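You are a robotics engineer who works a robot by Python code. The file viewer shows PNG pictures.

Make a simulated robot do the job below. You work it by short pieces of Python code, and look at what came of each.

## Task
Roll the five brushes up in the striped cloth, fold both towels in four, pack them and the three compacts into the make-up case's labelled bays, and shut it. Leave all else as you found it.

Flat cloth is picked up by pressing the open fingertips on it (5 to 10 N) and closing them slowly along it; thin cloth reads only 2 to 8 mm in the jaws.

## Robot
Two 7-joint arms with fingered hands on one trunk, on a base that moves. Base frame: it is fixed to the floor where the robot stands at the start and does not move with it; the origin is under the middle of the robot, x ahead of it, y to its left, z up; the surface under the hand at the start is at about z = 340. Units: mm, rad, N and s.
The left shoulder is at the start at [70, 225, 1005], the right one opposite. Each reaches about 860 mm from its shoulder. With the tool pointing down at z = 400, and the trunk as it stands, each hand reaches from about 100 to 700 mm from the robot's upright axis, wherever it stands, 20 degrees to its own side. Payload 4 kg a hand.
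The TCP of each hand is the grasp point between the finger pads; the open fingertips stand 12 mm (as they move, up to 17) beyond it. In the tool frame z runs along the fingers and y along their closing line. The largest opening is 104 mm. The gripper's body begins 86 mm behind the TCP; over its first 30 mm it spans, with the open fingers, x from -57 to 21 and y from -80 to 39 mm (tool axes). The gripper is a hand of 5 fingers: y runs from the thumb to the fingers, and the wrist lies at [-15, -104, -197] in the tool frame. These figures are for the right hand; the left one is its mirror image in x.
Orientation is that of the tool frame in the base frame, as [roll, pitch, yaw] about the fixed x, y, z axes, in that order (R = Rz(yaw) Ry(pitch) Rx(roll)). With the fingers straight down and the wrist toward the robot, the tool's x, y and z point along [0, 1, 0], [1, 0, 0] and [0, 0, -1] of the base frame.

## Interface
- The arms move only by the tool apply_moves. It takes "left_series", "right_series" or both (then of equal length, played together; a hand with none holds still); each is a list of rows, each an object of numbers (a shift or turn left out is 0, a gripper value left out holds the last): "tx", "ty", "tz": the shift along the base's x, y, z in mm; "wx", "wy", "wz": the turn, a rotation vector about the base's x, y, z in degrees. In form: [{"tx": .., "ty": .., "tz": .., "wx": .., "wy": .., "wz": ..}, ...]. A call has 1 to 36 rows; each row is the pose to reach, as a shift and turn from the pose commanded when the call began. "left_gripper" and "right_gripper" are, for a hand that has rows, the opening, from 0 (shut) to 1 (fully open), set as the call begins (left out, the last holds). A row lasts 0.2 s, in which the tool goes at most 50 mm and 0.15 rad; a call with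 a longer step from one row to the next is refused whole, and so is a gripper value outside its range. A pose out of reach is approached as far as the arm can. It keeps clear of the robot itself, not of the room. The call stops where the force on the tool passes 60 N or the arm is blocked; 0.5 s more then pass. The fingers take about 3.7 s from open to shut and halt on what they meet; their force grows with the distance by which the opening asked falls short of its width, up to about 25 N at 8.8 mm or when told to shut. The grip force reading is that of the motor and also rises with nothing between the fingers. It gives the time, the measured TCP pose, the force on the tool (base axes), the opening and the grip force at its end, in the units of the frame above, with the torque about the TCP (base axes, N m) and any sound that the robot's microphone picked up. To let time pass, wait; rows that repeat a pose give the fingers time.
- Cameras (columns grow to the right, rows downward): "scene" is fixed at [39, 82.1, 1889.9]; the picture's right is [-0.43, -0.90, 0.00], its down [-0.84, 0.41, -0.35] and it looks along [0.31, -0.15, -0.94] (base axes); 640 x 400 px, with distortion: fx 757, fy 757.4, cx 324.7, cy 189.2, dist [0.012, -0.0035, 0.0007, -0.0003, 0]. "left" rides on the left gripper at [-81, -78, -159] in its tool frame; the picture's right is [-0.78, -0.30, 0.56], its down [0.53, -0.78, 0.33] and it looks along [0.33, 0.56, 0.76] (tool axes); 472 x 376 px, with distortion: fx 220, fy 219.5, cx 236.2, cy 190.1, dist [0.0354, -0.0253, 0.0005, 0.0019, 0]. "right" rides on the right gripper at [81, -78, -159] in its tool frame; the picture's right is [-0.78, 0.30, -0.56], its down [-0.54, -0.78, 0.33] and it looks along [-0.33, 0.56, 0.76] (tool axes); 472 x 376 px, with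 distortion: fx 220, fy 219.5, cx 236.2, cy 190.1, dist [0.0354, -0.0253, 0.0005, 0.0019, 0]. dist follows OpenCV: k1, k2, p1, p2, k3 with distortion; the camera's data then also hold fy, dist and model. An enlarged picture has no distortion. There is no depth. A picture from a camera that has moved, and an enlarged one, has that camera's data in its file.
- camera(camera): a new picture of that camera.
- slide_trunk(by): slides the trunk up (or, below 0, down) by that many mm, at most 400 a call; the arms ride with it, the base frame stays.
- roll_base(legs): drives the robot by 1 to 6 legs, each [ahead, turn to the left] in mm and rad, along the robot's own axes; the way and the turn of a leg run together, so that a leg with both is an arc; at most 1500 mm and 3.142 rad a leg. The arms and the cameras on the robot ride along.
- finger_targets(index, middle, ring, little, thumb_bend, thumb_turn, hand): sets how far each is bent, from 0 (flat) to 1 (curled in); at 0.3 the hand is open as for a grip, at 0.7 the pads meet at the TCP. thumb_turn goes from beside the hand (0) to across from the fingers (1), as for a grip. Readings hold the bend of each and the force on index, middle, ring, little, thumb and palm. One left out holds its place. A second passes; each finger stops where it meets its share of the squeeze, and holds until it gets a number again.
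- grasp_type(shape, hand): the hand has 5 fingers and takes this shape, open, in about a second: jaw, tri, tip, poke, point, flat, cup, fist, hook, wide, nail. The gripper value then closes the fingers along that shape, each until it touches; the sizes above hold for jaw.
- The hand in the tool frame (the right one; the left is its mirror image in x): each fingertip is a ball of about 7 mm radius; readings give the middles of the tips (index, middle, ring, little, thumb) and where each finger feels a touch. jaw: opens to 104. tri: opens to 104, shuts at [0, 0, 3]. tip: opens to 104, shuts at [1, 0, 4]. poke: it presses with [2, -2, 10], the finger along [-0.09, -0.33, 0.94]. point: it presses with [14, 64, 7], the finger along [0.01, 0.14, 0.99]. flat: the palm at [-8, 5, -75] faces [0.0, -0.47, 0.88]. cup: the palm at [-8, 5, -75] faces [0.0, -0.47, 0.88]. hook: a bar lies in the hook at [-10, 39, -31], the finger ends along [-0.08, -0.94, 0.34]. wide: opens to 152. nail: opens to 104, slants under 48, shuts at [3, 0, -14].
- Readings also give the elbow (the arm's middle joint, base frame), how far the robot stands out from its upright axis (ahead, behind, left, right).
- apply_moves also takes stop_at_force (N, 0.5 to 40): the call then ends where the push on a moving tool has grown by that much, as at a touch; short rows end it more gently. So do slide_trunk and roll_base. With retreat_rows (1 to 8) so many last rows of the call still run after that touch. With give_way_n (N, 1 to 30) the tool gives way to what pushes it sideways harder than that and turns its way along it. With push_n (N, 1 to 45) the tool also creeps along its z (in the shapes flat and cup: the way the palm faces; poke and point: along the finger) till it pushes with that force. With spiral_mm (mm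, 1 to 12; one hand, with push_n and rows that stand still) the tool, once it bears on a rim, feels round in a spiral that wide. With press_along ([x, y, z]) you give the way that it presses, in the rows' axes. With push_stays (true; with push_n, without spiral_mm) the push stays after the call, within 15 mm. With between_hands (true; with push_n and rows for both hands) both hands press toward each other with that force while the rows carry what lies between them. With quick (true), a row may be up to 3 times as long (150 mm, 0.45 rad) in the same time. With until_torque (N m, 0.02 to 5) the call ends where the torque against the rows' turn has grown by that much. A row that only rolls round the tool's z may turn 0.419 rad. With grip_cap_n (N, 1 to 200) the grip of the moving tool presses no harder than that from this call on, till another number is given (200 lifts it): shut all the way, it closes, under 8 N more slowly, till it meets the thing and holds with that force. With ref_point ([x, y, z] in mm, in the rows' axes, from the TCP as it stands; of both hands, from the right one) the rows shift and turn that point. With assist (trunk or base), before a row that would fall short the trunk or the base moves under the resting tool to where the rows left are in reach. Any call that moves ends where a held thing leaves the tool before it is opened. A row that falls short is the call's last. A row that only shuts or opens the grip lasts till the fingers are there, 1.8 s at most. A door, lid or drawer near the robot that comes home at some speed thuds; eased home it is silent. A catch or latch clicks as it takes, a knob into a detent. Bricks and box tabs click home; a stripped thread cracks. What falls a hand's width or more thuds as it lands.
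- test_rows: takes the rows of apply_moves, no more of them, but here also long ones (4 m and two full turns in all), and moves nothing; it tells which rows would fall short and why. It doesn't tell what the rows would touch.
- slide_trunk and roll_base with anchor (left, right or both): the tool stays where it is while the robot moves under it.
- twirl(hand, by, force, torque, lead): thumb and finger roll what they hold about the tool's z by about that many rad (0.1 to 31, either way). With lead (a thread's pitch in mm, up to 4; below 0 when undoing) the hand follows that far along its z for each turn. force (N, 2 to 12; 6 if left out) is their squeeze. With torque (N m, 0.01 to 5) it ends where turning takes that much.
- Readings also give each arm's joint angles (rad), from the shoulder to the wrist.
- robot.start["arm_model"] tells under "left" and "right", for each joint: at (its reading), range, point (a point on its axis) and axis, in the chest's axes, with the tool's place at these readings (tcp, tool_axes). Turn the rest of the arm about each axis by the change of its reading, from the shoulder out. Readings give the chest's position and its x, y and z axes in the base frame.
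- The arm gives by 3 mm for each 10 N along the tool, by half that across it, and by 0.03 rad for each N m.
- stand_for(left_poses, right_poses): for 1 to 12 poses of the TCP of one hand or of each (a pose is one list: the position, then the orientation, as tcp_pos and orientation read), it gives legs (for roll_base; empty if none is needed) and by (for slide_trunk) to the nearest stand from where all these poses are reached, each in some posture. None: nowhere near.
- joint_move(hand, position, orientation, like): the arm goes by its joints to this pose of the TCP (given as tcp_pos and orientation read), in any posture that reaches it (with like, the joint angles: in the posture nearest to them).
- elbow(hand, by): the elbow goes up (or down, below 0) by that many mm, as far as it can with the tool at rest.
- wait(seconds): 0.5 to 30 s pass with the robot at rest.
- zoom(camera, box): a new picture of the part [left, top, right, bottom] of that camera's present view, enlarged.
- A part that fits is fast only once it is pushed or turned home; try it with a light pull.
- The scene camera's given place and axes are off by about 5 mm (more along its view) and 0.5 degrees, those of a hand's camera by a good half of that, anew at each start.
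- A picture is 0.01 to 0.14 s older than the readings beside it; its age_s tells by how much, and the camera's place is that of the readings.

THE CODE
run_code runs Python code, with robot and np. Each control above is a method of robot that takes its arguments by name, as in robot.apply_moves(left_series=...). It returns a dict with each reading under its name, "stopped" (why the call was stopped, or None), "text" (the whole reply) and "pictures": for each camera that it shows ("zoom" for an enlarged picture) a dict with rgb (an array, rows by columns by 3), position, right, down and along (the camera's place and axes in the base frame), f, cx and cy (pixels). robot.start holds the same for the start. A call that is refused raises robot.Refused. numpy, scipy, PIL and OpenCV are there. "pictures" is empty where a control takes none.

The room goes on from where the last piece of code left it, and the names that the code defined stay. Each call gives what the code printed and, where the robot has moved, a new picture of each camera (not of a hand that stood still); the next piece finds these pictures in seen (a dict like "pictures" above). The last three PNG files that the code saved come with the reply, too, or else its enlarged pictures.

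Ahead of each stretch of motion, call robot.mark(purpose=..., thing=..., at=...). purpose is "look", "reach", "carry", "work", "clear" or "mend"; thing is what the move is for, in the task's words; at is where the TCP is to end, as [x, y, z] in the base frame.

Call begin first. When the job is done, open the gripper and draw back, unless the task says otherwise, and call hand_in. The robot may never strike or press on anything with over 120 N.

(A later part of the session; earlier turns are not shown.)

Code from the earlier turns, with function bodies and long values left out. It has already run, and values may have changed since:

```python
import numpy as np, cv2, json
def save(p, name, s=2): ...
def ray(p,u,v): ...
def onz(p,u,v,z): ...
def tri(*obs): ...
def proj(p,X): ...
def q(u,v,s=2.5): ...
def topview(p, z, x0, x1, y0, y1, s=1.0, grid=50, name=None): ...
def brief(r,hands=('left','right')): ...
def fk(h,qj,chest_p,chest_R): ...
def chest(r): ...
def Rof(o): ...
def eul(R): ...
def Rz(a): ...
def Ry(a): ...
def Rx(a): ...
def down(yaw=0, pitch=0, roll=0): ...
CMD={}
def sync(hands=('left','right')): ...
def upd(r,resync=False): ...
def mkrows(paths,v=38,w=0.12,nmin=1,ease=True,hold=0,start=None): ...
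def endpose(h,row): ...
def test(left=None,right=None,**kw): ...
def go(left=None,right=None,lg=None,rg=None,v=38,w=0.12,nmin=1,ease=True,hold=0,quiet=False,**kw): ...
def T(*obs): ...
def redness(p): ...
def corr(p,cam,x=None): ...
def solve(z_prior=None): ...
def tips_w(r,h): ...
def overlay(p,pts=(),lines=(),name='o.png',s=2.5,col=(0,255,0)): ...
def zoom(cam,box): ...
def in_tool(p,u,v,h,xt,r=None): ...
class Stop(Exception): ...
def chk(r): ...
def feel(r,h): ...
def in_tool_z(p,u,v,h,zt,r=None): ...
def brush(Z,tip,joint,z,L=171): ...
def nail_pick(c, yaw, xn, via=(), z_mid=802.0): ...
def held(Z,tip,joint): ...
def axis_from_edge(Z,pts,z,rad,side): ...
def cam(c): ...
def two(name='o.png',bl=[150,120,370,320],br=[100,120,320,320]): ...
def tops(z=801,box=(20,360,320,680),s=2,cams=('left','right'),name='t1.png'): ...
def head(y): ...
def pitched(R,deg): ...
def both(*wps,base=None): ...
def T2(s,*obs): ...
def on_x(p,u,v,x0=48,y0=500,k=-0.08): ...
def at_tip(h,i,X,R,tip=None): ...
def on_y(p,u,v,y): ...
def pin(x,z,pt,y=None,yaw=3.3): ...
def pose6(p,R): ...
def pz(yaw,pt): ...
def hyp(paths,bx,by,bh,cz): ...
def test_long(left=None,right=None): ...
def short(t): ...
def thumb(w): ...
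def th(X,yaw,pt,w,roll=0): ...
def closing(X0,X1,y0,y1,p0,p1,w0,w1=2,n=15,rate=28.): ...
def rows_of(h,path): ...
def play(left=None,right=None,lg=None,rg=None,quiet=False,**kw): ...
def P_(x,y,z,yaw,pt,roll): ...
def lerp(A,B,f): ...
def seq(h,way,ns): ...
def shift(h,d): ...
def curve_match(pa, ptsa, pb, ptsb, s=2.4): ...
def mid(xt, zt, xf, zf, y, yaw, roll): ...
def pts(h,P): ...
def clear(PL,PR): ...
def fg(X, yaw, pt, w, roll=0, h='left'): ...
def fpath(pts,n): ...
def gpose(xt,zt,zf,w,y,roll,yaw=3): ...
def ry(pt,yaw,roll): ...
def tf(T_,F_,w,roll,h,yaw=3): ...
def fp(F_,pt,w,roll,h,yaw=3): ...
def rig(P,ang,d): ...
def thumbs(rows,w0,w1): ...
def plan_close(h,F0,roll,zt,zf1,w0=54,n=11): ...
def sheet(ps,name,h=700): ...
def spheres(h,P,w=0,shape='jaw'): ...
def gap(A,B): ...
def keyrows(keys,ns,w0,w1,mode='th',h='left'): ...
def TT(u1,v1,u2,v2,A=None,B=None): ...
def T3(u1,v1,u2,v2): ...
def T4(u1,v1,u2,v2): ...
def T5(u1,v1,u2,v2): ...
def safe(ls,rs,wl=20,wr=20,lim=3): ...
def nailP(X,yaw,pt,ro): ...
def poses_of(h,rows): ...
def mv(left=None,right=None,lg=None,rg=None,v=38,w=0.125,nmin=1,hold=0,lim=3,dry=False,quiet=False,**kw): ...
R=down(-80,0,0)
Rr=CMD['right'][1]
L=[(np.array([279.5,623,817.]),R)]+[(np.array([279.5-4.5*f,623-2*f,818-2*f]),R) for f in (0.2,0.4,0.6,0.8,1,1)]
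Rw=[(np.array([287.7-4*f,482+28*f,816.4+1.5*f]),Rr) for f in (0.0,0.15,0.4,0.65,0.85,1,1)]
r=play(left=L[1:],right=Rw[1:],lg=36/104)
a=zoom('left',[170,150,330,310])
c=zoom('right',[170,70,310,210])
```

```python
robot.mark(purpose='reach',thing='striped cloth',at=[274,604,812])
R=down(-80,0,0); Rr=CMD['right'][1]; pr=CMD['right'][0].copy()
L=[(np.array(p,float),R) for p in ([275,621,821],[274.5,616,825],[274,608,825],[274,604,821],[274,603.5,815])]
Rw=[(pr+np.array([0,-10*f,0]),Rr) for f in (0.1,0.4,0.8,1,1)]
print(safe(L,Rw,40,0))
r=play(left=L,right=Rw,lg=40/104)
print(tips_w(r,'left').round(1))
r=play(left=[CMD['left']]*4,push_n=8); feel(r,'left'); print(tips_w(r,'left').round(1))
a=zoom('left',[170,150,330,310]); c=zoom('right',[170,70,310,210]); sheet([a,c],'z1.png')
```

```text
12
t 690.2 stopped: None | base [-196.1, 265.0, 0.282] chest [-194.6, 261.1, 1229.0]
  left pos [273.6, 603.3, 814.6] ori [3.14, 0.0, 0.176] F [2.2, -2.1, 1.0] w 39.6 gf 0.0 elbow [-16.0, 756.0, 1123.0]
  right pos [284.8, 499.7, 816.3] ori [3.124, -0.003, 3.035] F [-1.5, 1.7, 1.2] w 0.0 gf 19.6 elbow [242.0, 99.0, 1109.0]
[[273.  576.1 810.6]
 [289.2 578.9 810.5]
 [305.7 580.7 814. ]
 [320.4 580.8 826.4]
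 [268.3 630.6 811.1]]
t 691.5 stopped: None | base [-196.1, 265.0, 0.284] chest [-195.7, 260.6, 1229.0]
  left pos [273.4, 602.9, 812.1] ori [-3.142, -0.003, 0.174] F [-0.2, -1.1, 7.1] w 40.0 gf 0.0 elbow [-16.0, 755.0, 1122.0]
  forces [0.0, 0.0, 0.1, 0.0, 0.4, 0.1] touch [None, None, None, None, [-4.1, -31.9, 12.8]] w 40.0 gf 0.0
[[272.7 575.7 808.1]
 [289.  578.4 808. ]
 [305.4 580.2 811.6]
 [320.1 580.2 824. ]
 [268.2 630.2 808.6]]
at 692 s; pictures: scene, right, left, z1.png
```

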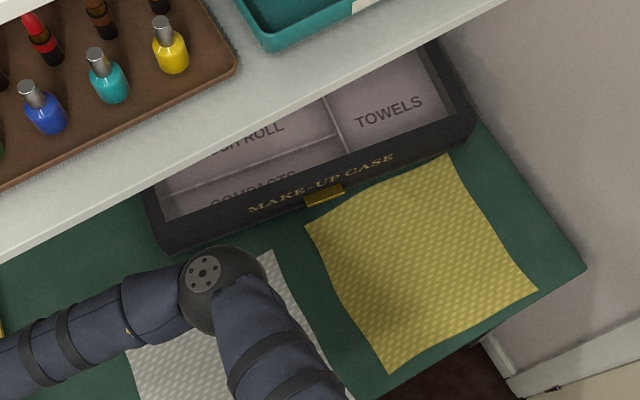

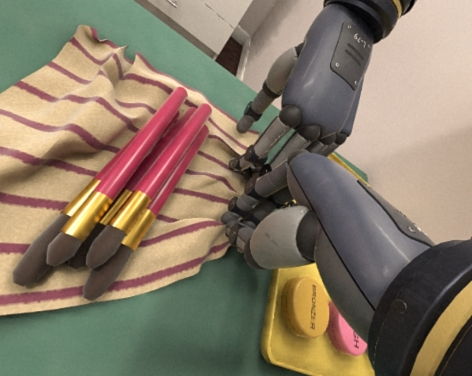

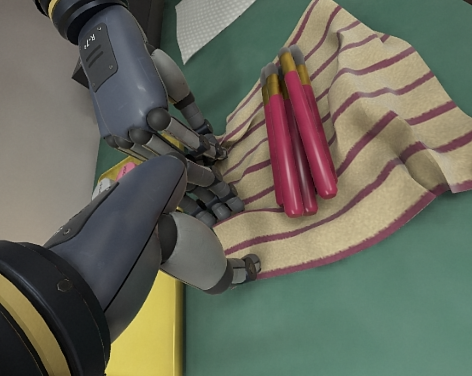

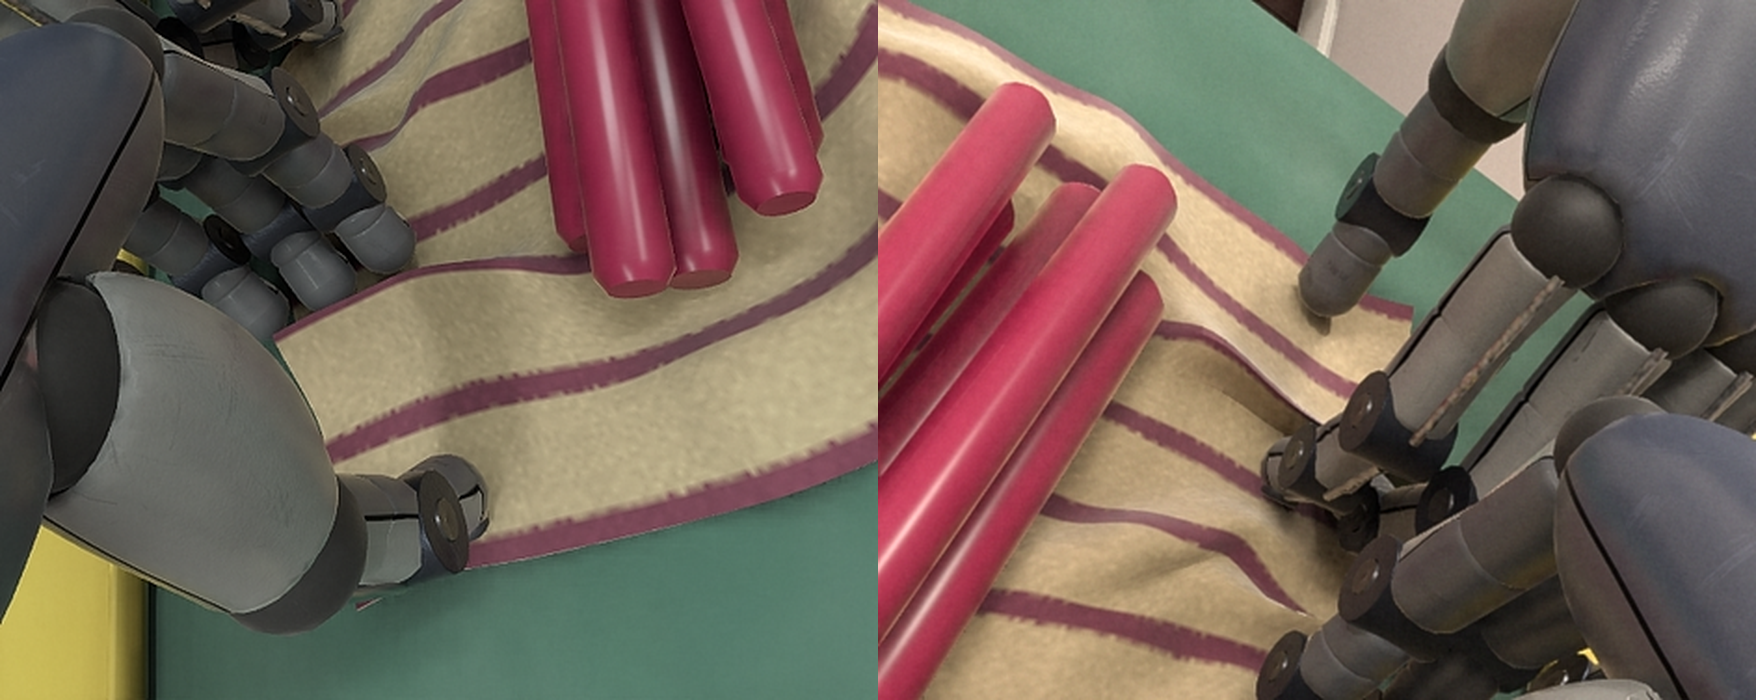

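```python
robot.mark(purpose='reach',thing='striped cloth',at=[270,621,811])
d=-down(-80)[:,1]*1  # toward the thumb
print(d)
def rel(v): return dict(tx=float(v[0]),ty=float(v[1]),tz=float(v[2]))
fs=[min(1,(i+1)/7) for i in range(9)]
Ls=[rel(d*18*f+np.array([0,0,-1.5*f])) for f in fs]
Rs=[rel(np.array([-2,14,0])*f) for f in fs]
r=robot.apply_moves(left_series=Ls,right_series=Rs,left_gripper=0.0,grip_cap_n=20); upd(r); brief(r); feel(r,'left')
sync(['right'])
print(tips_w(r,'left').round(1))
a=zoom('left',[170,150,330,310]); c=zoom('right',[170,70,310,210]); sheet([a,c],'z1.png')
```

```text
[-0.2  1.  -0. ]
t 694.5 stopped: None | base [-196.1, 265.0, 0.282] chest [-195.5, 260.0, 1228.9]
  left pos [271.9, 618.9, 810.9] ori [3.136, -0.005, 0.175] F [1.9, -2.1, 6.4] w 12.1 gf 19.8 elbow [-20.0, 758.0, 1121.0]
  right pos [283.0, 513.0, 816.5] ori [3.122, -0.002, 3.035] F [-0.9, -3.4, 0.3] w 0.0 gf 20.0 elbow [239.0, 113.0, 1107.0]
  forces [0.0, 0.1, 0.0, 0.0, 0.0, 0.1] touch None w 12.1 gf 19.8
[[269.2 598.3 807.5]
 [285.1 607.1 809.1]
 [302.8 605.8 810.8]
 [315.9 606.4 823.4]
 [272.  605.5 815.4]]
at 695 s; pictures: scene, right, left, z1.png
```

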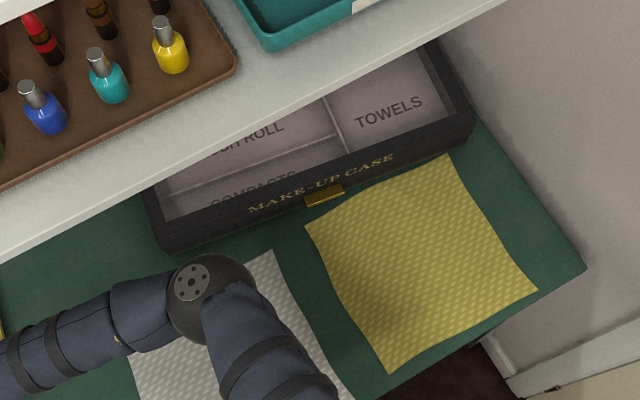

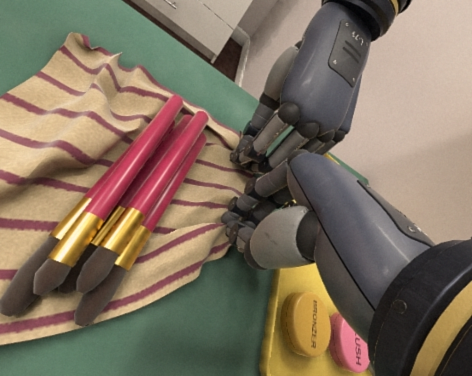

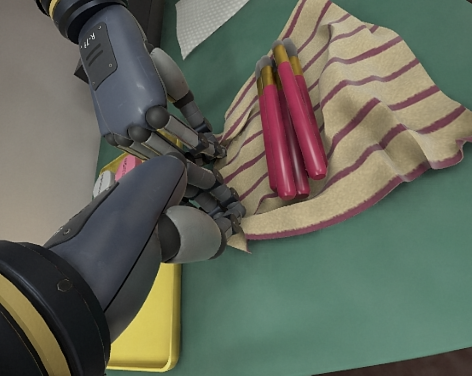

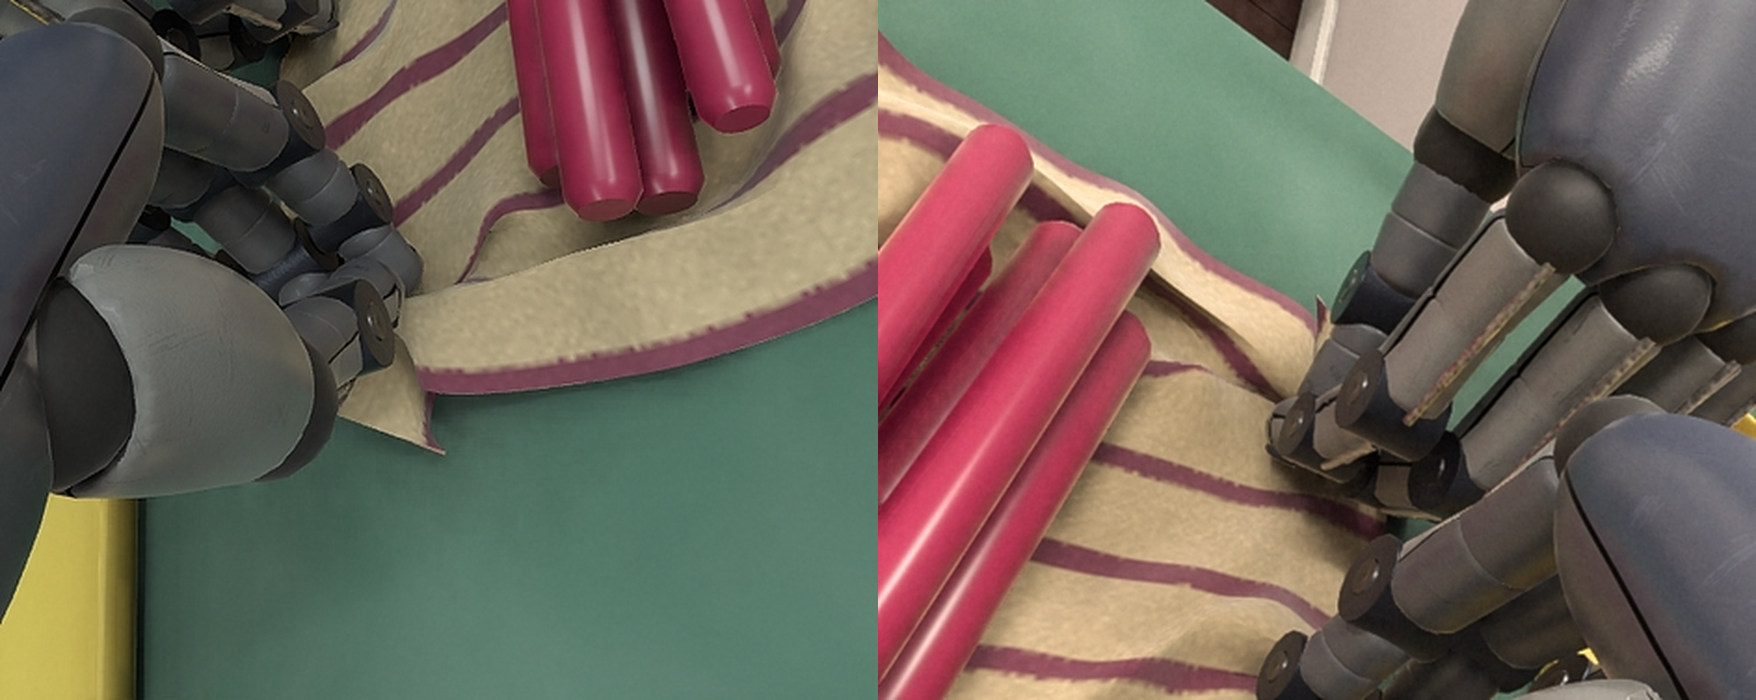

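```python
robot.mark(purpose='work',thing='striped cloth',at=[256,628,842])
# left command is about 2 mm under the reading
CMD['left']=(np.array([271.0,620.0,809.2]),down(-80))
Lw=[P_(268,624,824,-80,0,2),P_(256,629,841,-80,0,12)]
Rw=[P_(280,500,830,84,0,-2),P_(258,486,858,84,0,-12)]
r=mv(left=Lw,right=Rw,v=11,w=0.06)
a=cam('left'); c=cam('right'); sheet([a,c],'z1.png')
print(tips_w(r,'left').round(1)); print(tips_w(r,'right').round(1))
```

```text
rows 7 gap 31 zmin {'left': 803, 'right': 809} reach True
t 696.9 stopped: stopped in row 7 (right hand): the held thing left the tool; the commanded pose is now the measured one | base [-196.1, 265.0, 0.282] chest [-194.9, 261.0, 1229.6]
  left pos [255.9, 630.0, 838.7] ori [-3.142, -0.213, 0.175] F [2.9, -2.6, 0.0] w 8.6 gf 19.7 elbow [-74.0, 792.0, 1139.0]
  right pos [258.2, 487.1, 858.0] ori [3.136, 0.21, 3.034] F [1.0, -0.5, 1.1] w 0.0 gf 19.6 elbow [250.0, 85.0, 1129.0]
[[253.2 608.9 833.5]
 [268.5 618.8 838.5]
 [285.3 618.7 843.9]
 [297.  618.5 859.2]
 [257.3 613.1 842.3]]
[[254.9 494.6 852.7]
 [269.  487.3 858.2]
 [286.  485.1 863.2]
 [296.9 486.5 878.1]
 [259.5 491.3 859.5]]
at 697 s; pictures: scene, right, left, z1.png
```

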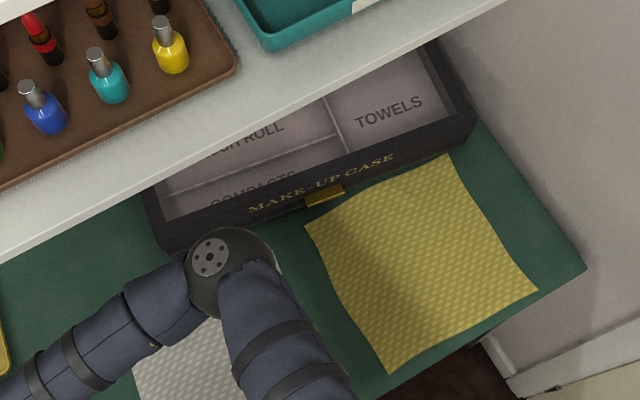

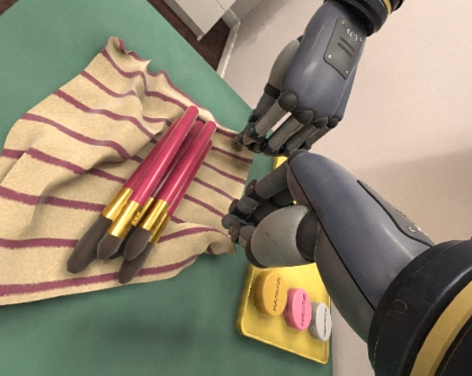

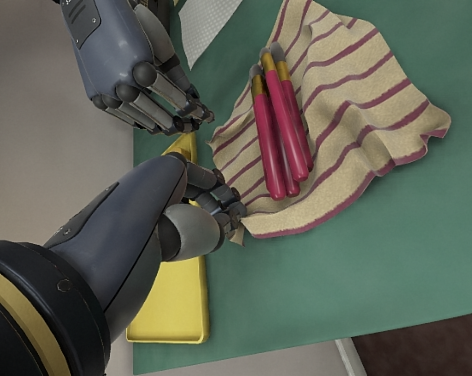

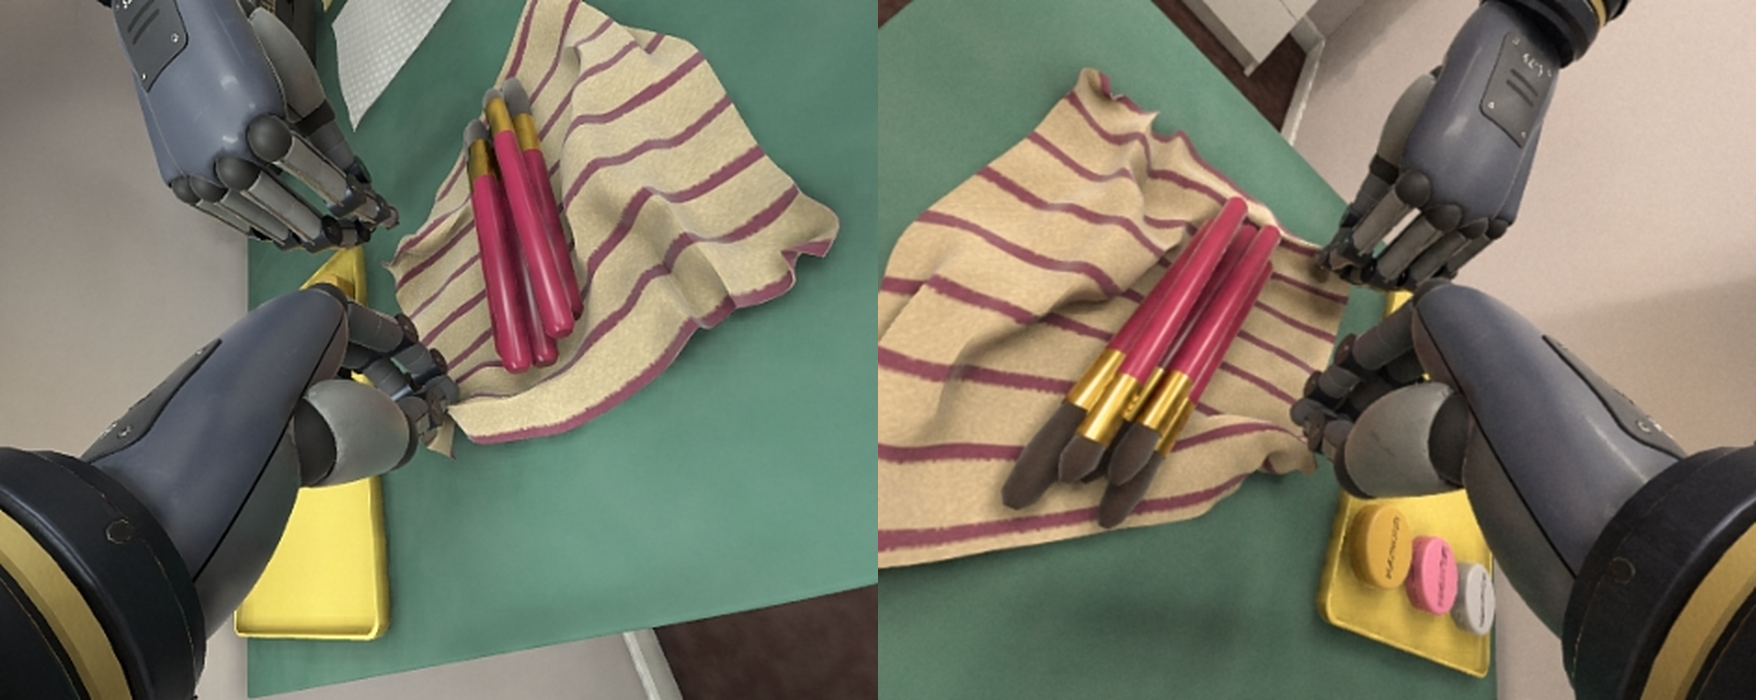

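```python
a=zoom('left',[180,80,320,220]); c=zoom('right',[130,150,290,290]); s,_=sheet([a,c],'z1.png'); s=s[0]
ps=tops(805,(100,360,380,680),2.8)
```

```text
at 697 s; pictures: z1.png, t1.png
```

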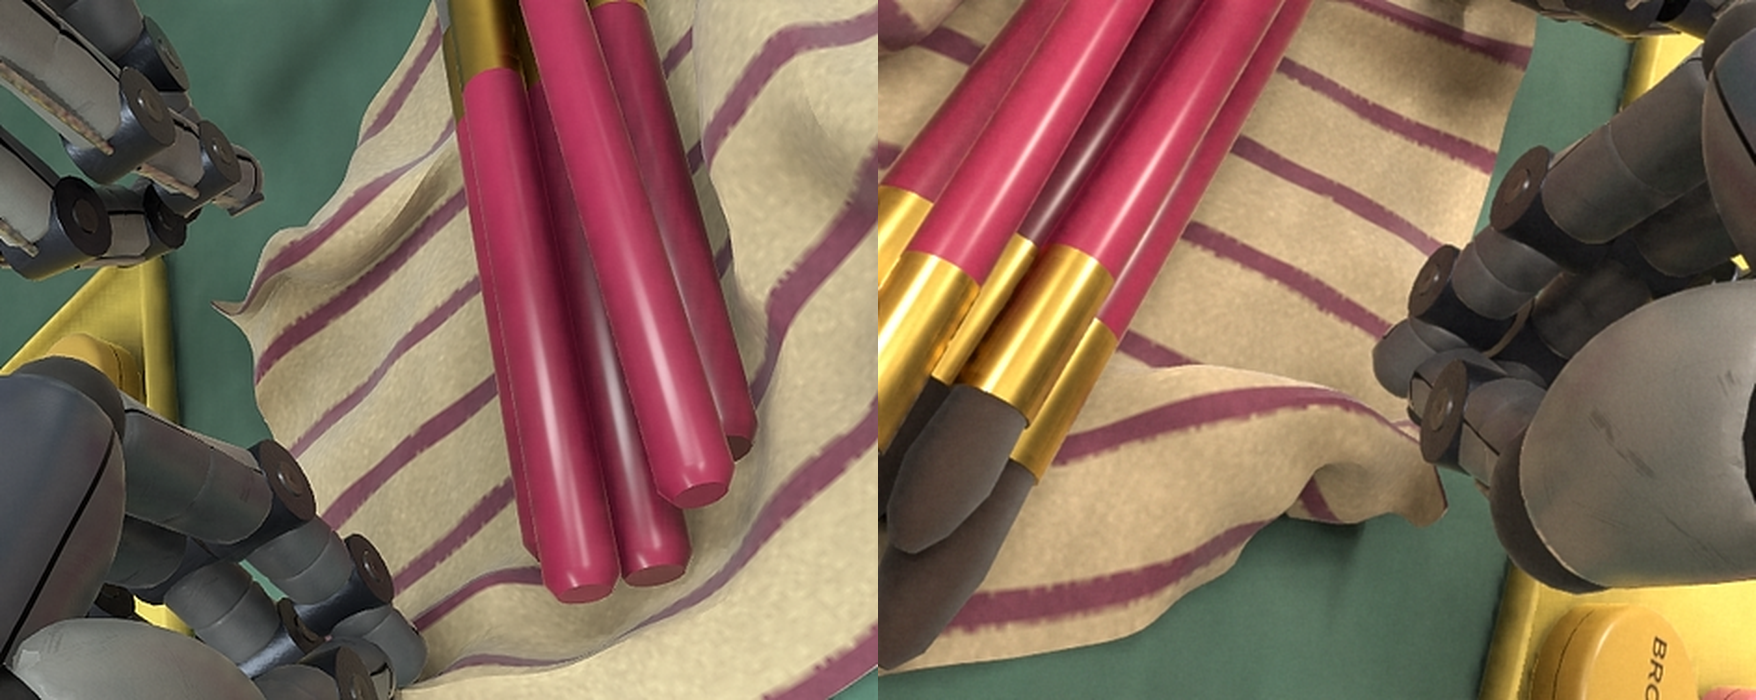

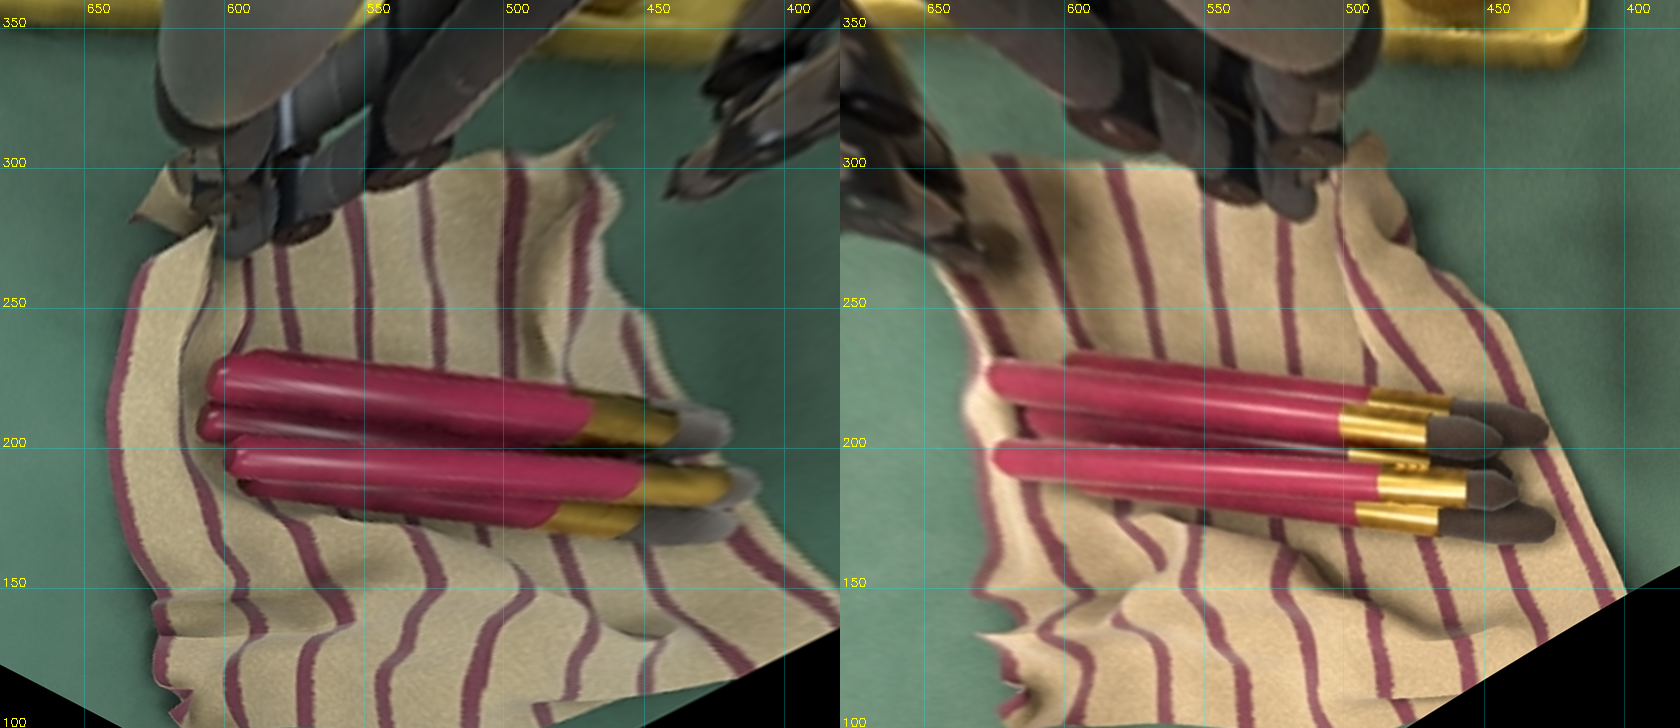

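```python
print(T3(213,303,1445,512), T3(300,238,1335,392))
robot.mark(purpose='mend',thing='striped cloth',at=[279,487,812])
r=mv(right=[P_(272,487,850,84,0,-6),P_(279,487,832,84,0,0),P_(279,487,813,84,0,0)],rg=36/104,v=9,w=0.06)
print(tips_w(r,'right').round(1)); feel(r,'right')
a=zoom('left',[180,80,320,220]); c=zoom('right',[130,150,290,290]); sheet([a,c],'z1.png')
```

```text
(array([298.4, 484. , 821.6]), [0.1, 0.1]) (array([259.8, 493.9, 825. ]), [0.5, 0.5])
rows 8 gap 54 zmin {'right': 802} reach True
t 699.0 stopped: None | base [-196.1, 265.0, 0.282] chest [-194.8, 261.1, 1230.1]
  right pos [279.2, 487.4, 813.3] ori [-3.138, -0.002, 3.037] F [-0.6, -1.8, 1.7] w 35.2 gf 0.0 elbow [244.0, 92.0, 1115.0]
[[275.1 513.1 810. ]
 [292.3 510.6 808.7]
 [309.2 509.2 813.6]
 [325.1 511.  825. ]
 [276.1 461.2 810.2]]
  forces [0.0, 0.0, 0.0, 0.0, 0.0, 0.1] touch None w 35.2 gf 0.0
at 699 s; pictures: scene, right, z1.png
```

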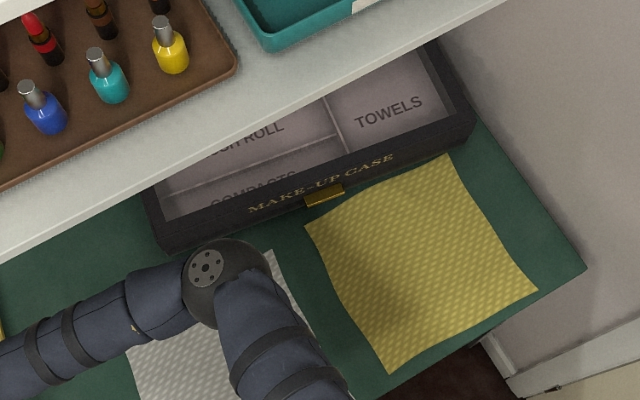

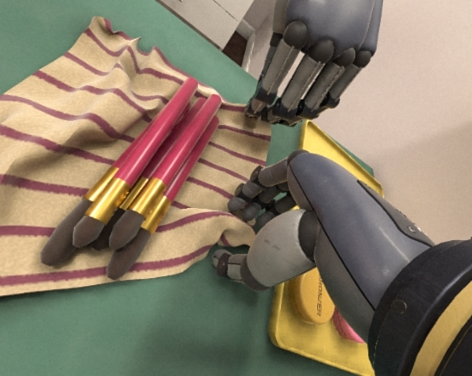

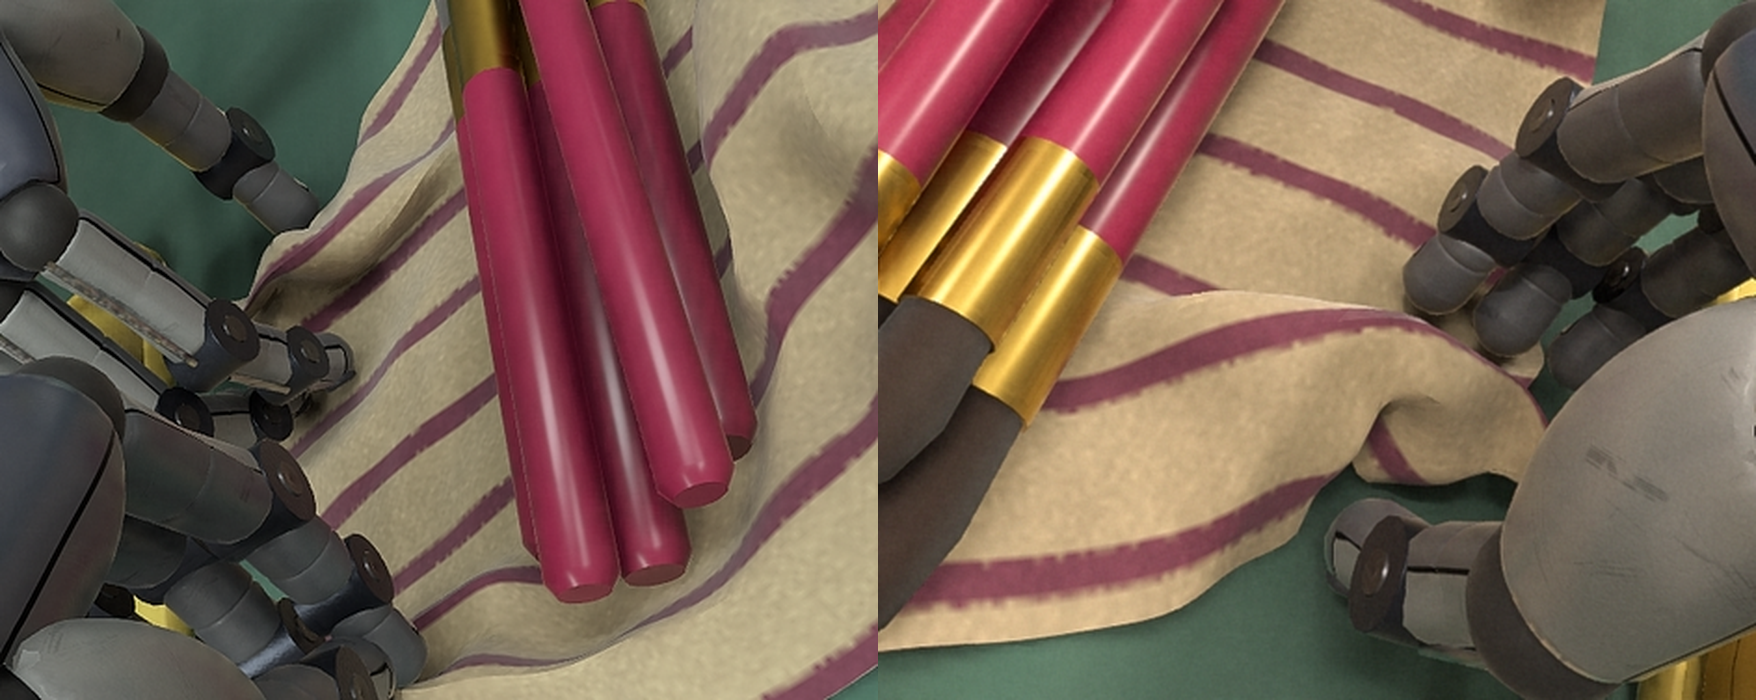

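```python
fs=[min(1,(i+1)/6) for i in range(8)]
P0=CMD['right'][0].copy(); R=CMD['right'][1]
r=play(right=[(P0+np.array([0.6,5,-1.0])*f,R) for f in fs],rg=0.0,grip_cap_n=20); feel(r,'right')
print(tips_w(r,'right').round(1))
a=zoom('left',[180,80,320,220]); c=zoom('right',[130,150,290,290]); sheet([a,c],'z1.png')
```

```text
t 702.5 stopped: None | base [-196.1, 265.0, 0.282] chest [-195.0, 260.7, 1230.1]
  right pos [280.1, 491.3, 812.6] ori [-3.138, -0.002, 3.037] F [-0.2, -2.2, 3.2] w 0.0 gf 19.7 elbow [243.0, 97.0, 1114.0]
  forces [0.1, 0.0, 0.0, 0.1, 0.1, 0.0] touch None w 0.0 gf 19.7
[[274.3 495.4 808.8]
 [292.4 493.9 808.4]
 [307.9 488.5 811.9]
 [323.1 488.6 824.5]
 [281.8 484.5 809.8]]
at 703 s; pictures: scene, right, z1.png
```

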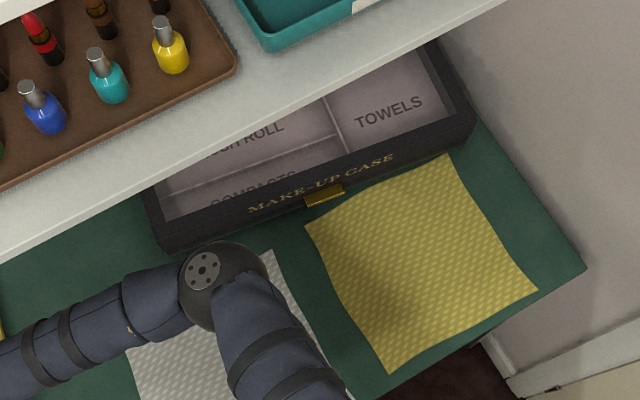

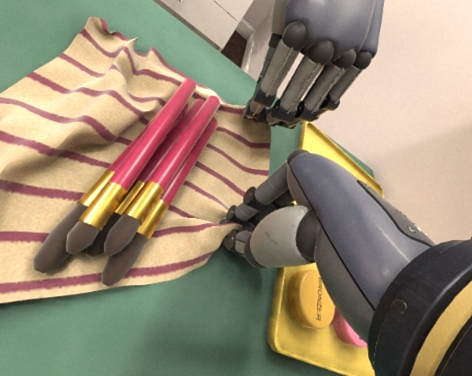

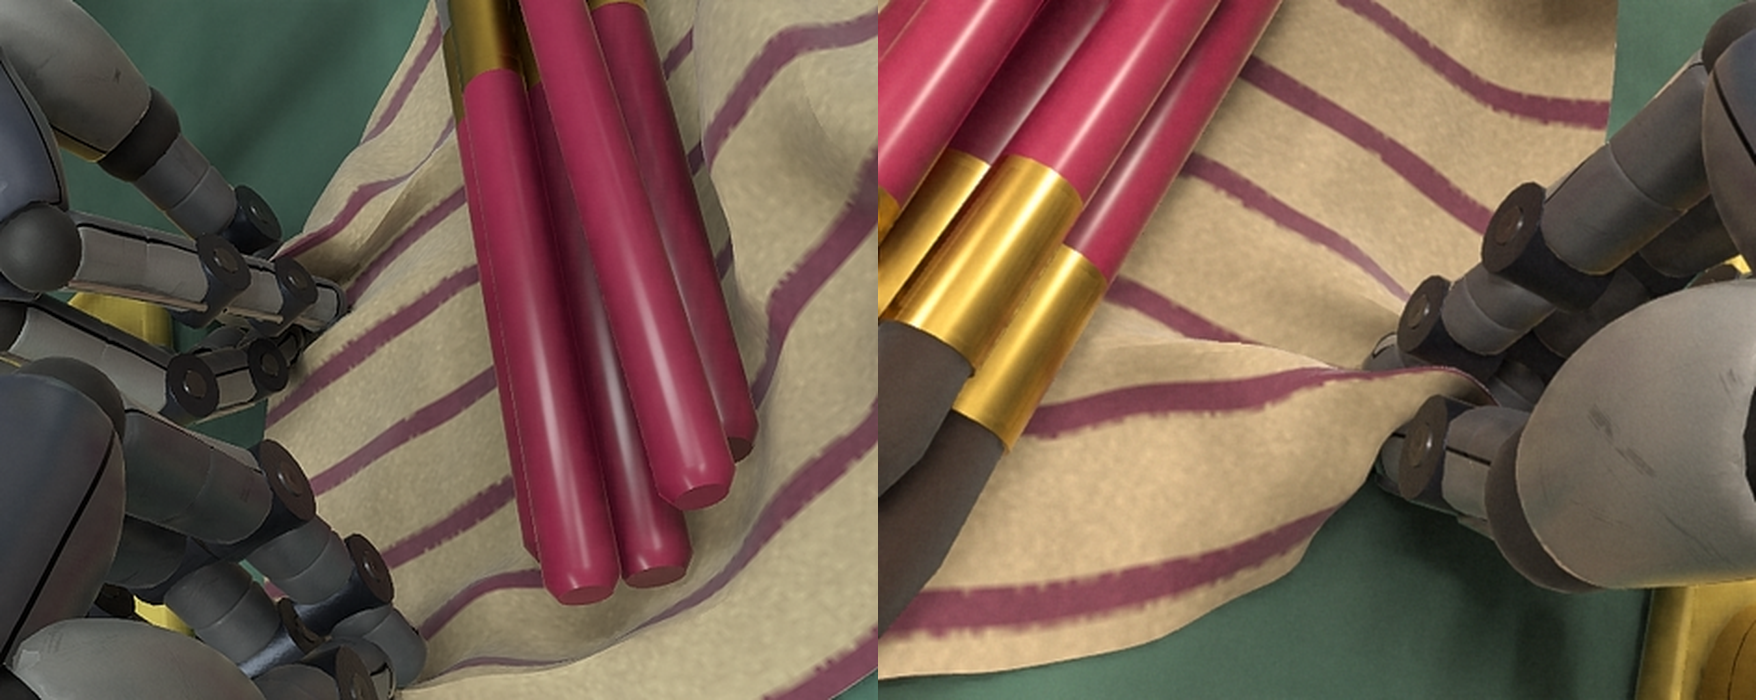

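```python
robot.mark(purpose='work',thing='striped cloth',at=[172,484,840])
Lw=[P_(244,625,847,-80,0,16),P_(226,622,851,-80,0,24),P_(214,620,849,-80,0,31),P_(206,618,846,-80,0,35)]
Rw=[P_(264,490,846,84,0,-10),P_(228,488,868,84,0,-20),P_(194,485,861,84,0,-30),P_(172,484,841,84,0,-35)]
r=mv(left=Lw,right=Rw,v=16,w=0.08)
a=cam('left'); c=cam('right'); sheet([a,c],'z1.png')
print(tips_w(r,'left').round(1)); print(tips_w(r,'right').round(1))
```

```text
rows 11 gap 45 zmin {'left': 828, 'right': 809} reach True
t 705.1 stopped: None | base [-196.1, 265.0, 0.282] chest [-195.2, 260.6, 1229.5]
  left pos [205.9, 617.7, 846.7] ori [3.14, -0.609, 0.178] F [3.0, -3.4, 0.1] w 8.6 gf 20.2 elbow [-167.0, 817.0, 1153.0]
  right pos [172.2, 484.5, 842.9] ori [3.139, 0.611, 3.039] F [1.8, -2.8, 6.6] w 0.0 gf 19.7 elbow [225.0, 137.0, 1086.0]
[[205.7 597.  839.5]
 [217.8 606.4 850.6]
 [231.3 605.7 862. ]
 [236.3 604.4 880.5]
 [206.1 600.6 849.4]]
[[170.3 489.3 836.6]
 [184.8 487.1 846.4]
 [195.3 482.2 858.4]
 [200.6 483.4 877.4]
 [175.1 477.6 842. ]]
at 705 s; pictures: scene, right, left, z1.png
```

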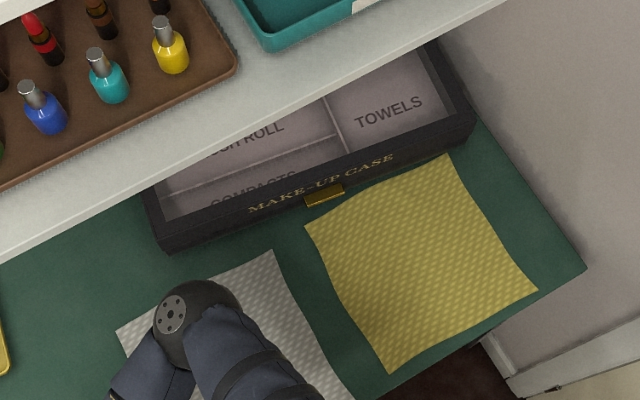

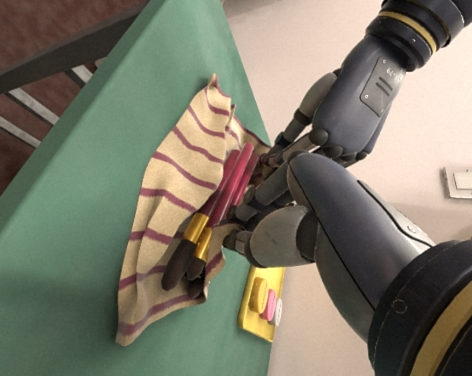

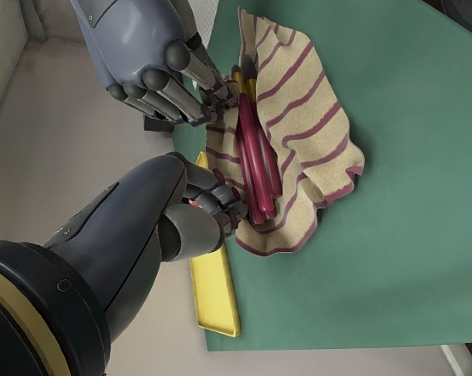

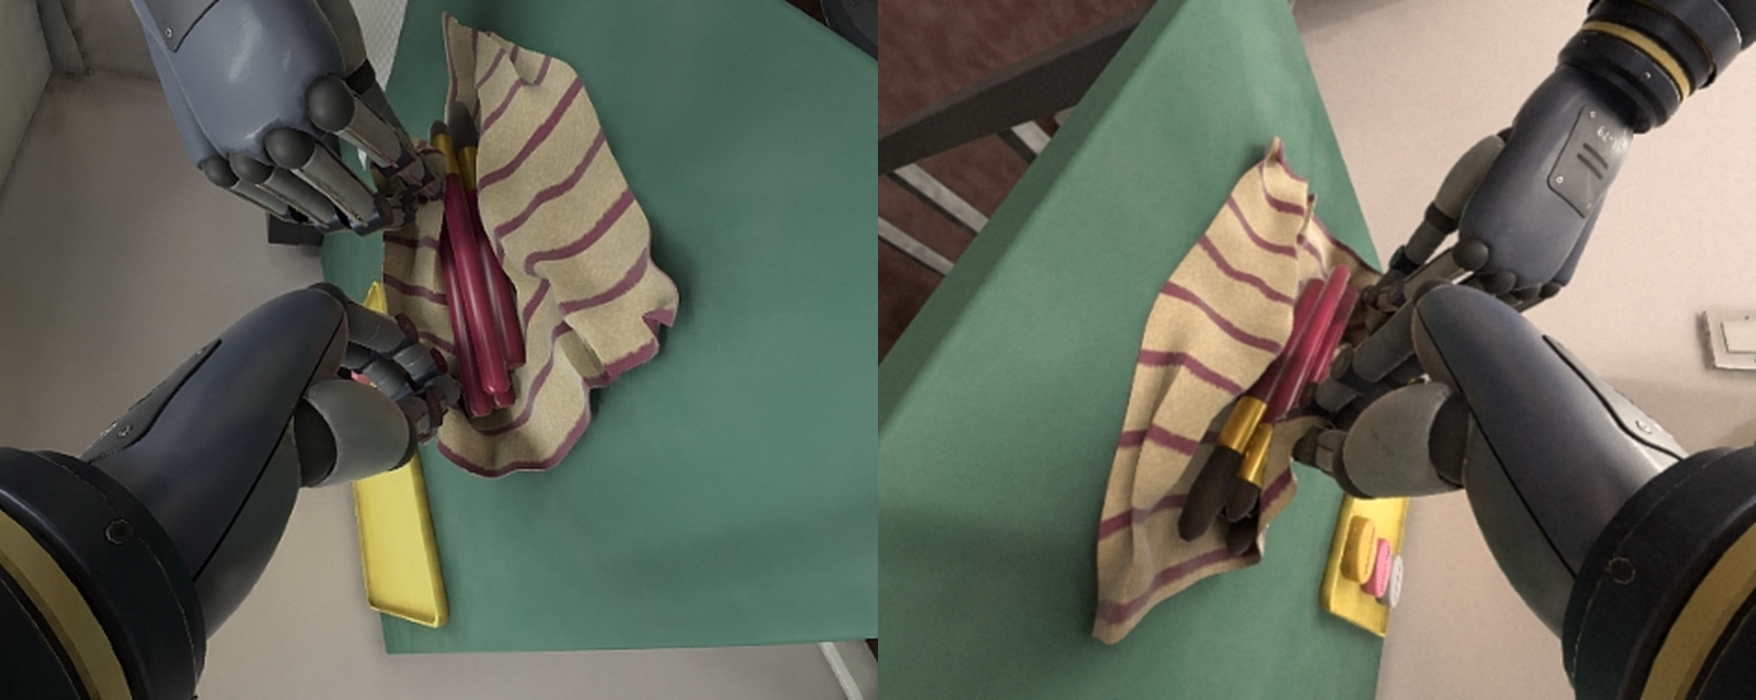

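```python
a=zoom('left',[170,50,350,260]); c=zoom('right',[130,120,310,320]); s,_=sheet([a,c],'z1.png',h=800); print(s,_)
print(a['position'],c['position'])
```

```text
[2.127659574468085, 2.127659574468085] [1004, 1004]
[ 33.4 667.4 931.1] [  7.1 422.4 924.9]
at 705 s; pictures: none, as the robot has not moved
```

View /workdir/runs/start0/z1.png

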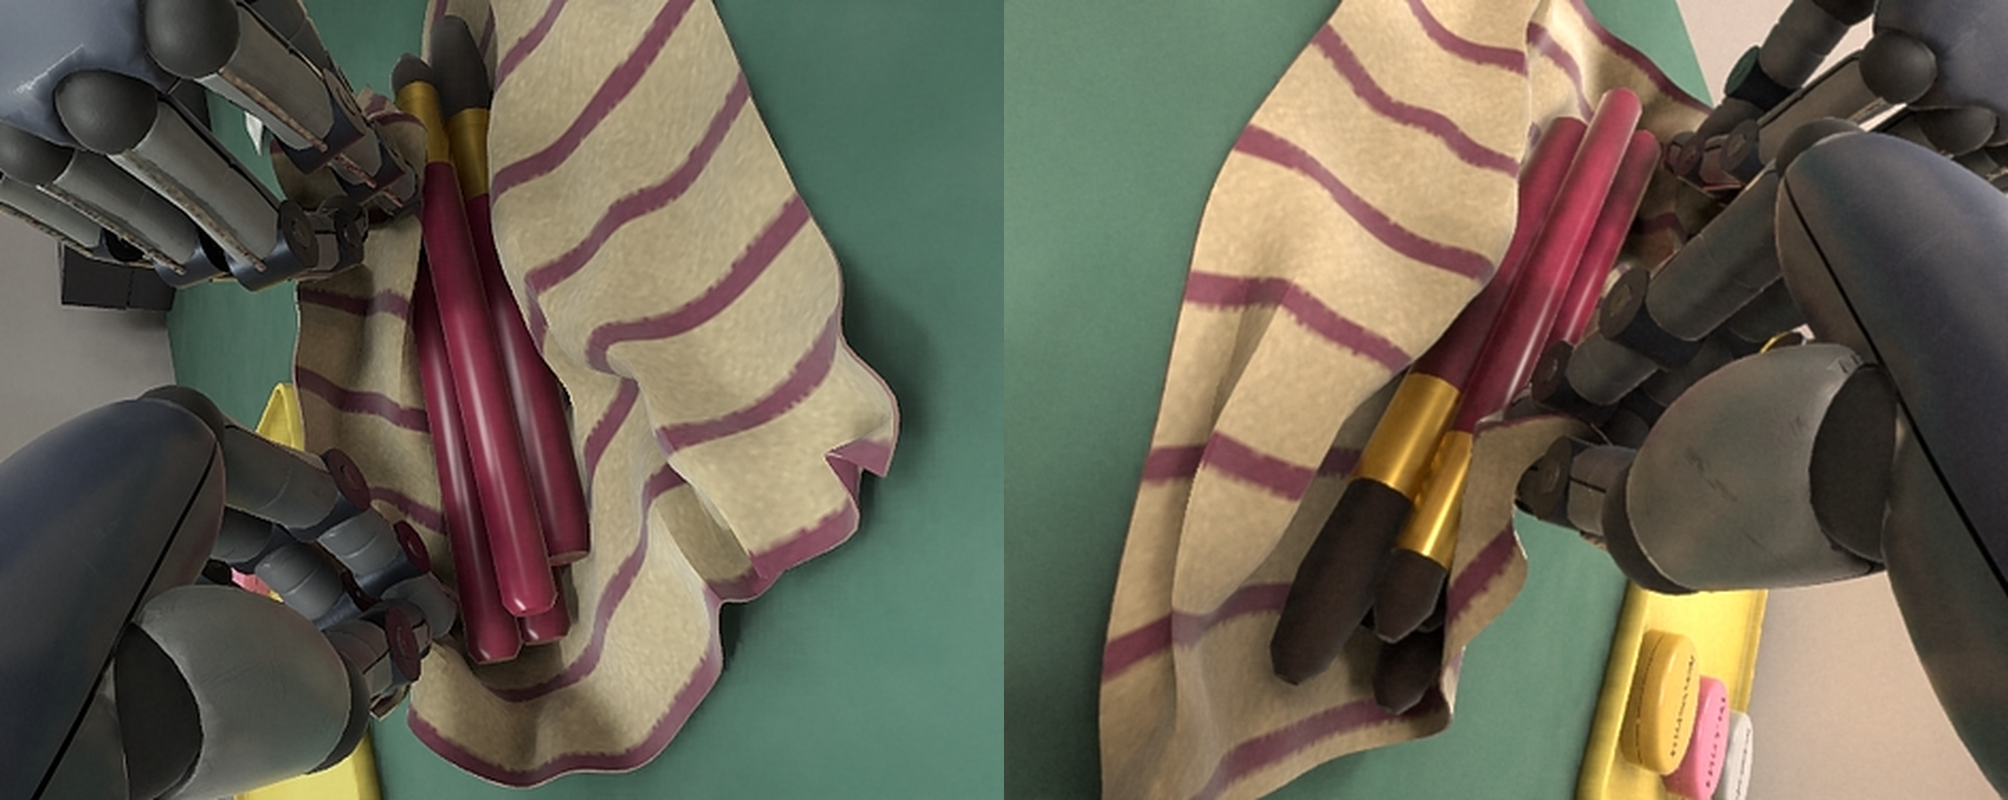

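```python
s=s[0] if isinstance(s,list) else s
def T4(u1,v1,u2,v2): 
    X,e=T2(s,(a,u1,v1),(c,u2-1004,v2)); return X.round(1),e
for n,t in dict(nb_head=(452,18,1290,683),tn_end=(530,607,1622,92),tn_head=(408,57,1390,640),tf_end=(492,655,1645,135),nb_end=(570,557,1565,120),tn_ferr=(438,163,1462,432),nb_ferr=(478,195,1432,375),ridge3=(492,190,1412,362),ridge4=(528,283,1490,265),edge3=(745,80,1183,287),edge4=(806,203,1235,140)).items(): print(n,*T4(*t))
for u,v in ((298,293),(296,378)):
    o,d=ray(a,*q(u,v,s)); 
    for y in (510,530,550,570): print((u,v),(o+d*(y-o[1])/d[1]).round(0))
```

```text
nb_head [157.7 426.2 805.7] [1.5, 1.5]
tn_end [187.4 606.1 820.8] [0.9, 0.9]
tn_head [165.  438.4 820. ] [0.8, 0.8]
tf_end [210.2 609.2 820.6] [0.7, 0.7]
nb_end [186.3 594.3 805.5] [1.0, 1.0]
tn_ferr [165.6 482.7 820.7] [0.4, 0.4]
nb_ferr [163.9 494.3 810.7] [2.0, 2.0]
ridge3 [160.5 495.2 807.6] [2.7, 2.7]
ridge4 [164.4 527.2 810.2] [1.9, 1.9]
edge3 [122.5 494.3 760.3] [5.7, 5.7]
edge4 [123.1 534.3 755.9] [1.6, 1.6]
(298, 293) [192. 510. 859.]
(298, 293) [172. 530. 868.]
(298, 293) [152. 550. 877.]
(298, 293) [131. 570. 887.]
(296, 378) [227. 510. 850.]
(296, 378) [203. 530. 860.]
(296, 378) [178. 550. 871.]
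(296, 378) [153. 570. 881.]
at 705 s; pictures: none, as the robot has not moved
```

```python
robot.mark(purpose='work',thing='striped cloth',at=[156,484,844])
Lw=[P_(201,618,849,-80,0,39),P_(191,617,849,-80,0,48),P_(182,616,847,-80,0,56)]
Rw=[P_(171,484,847,84,0,-39),P_(164,484,848,84,0,-48),P_(156,484,844,84,0,-56)]
mv(left=Lw,right=Rw,v=8,w=0.07,dry=True)
for h,P in (('left',Lw[-1]),('right',Rw[-1])): print(spheres(h,P)[-6:].round(0))
```

```text
rows 7 gap 35 zmin {'left': 832, 'right': 829} reach True
[[ 80. 644. 929.  42.]
 [ 46. 668. 949.  46.]
 [ 11. 692. 970.  50.]
 [ -6. 662. 869.  24.]
 [ -2. 669. 896.  22.]
 [  3. 676. 923.  20.]]
[[ 57. 449. 926.  42.]
 [ 24. 423. 946.  46.]
 [ -9. 397. 967.  50.]
 [-28. 425. 866.  24.]
 [-23. 418. 893.  22.]
 [-19. 412. 920.  20.]]
at 705 s; pictures: scene
```

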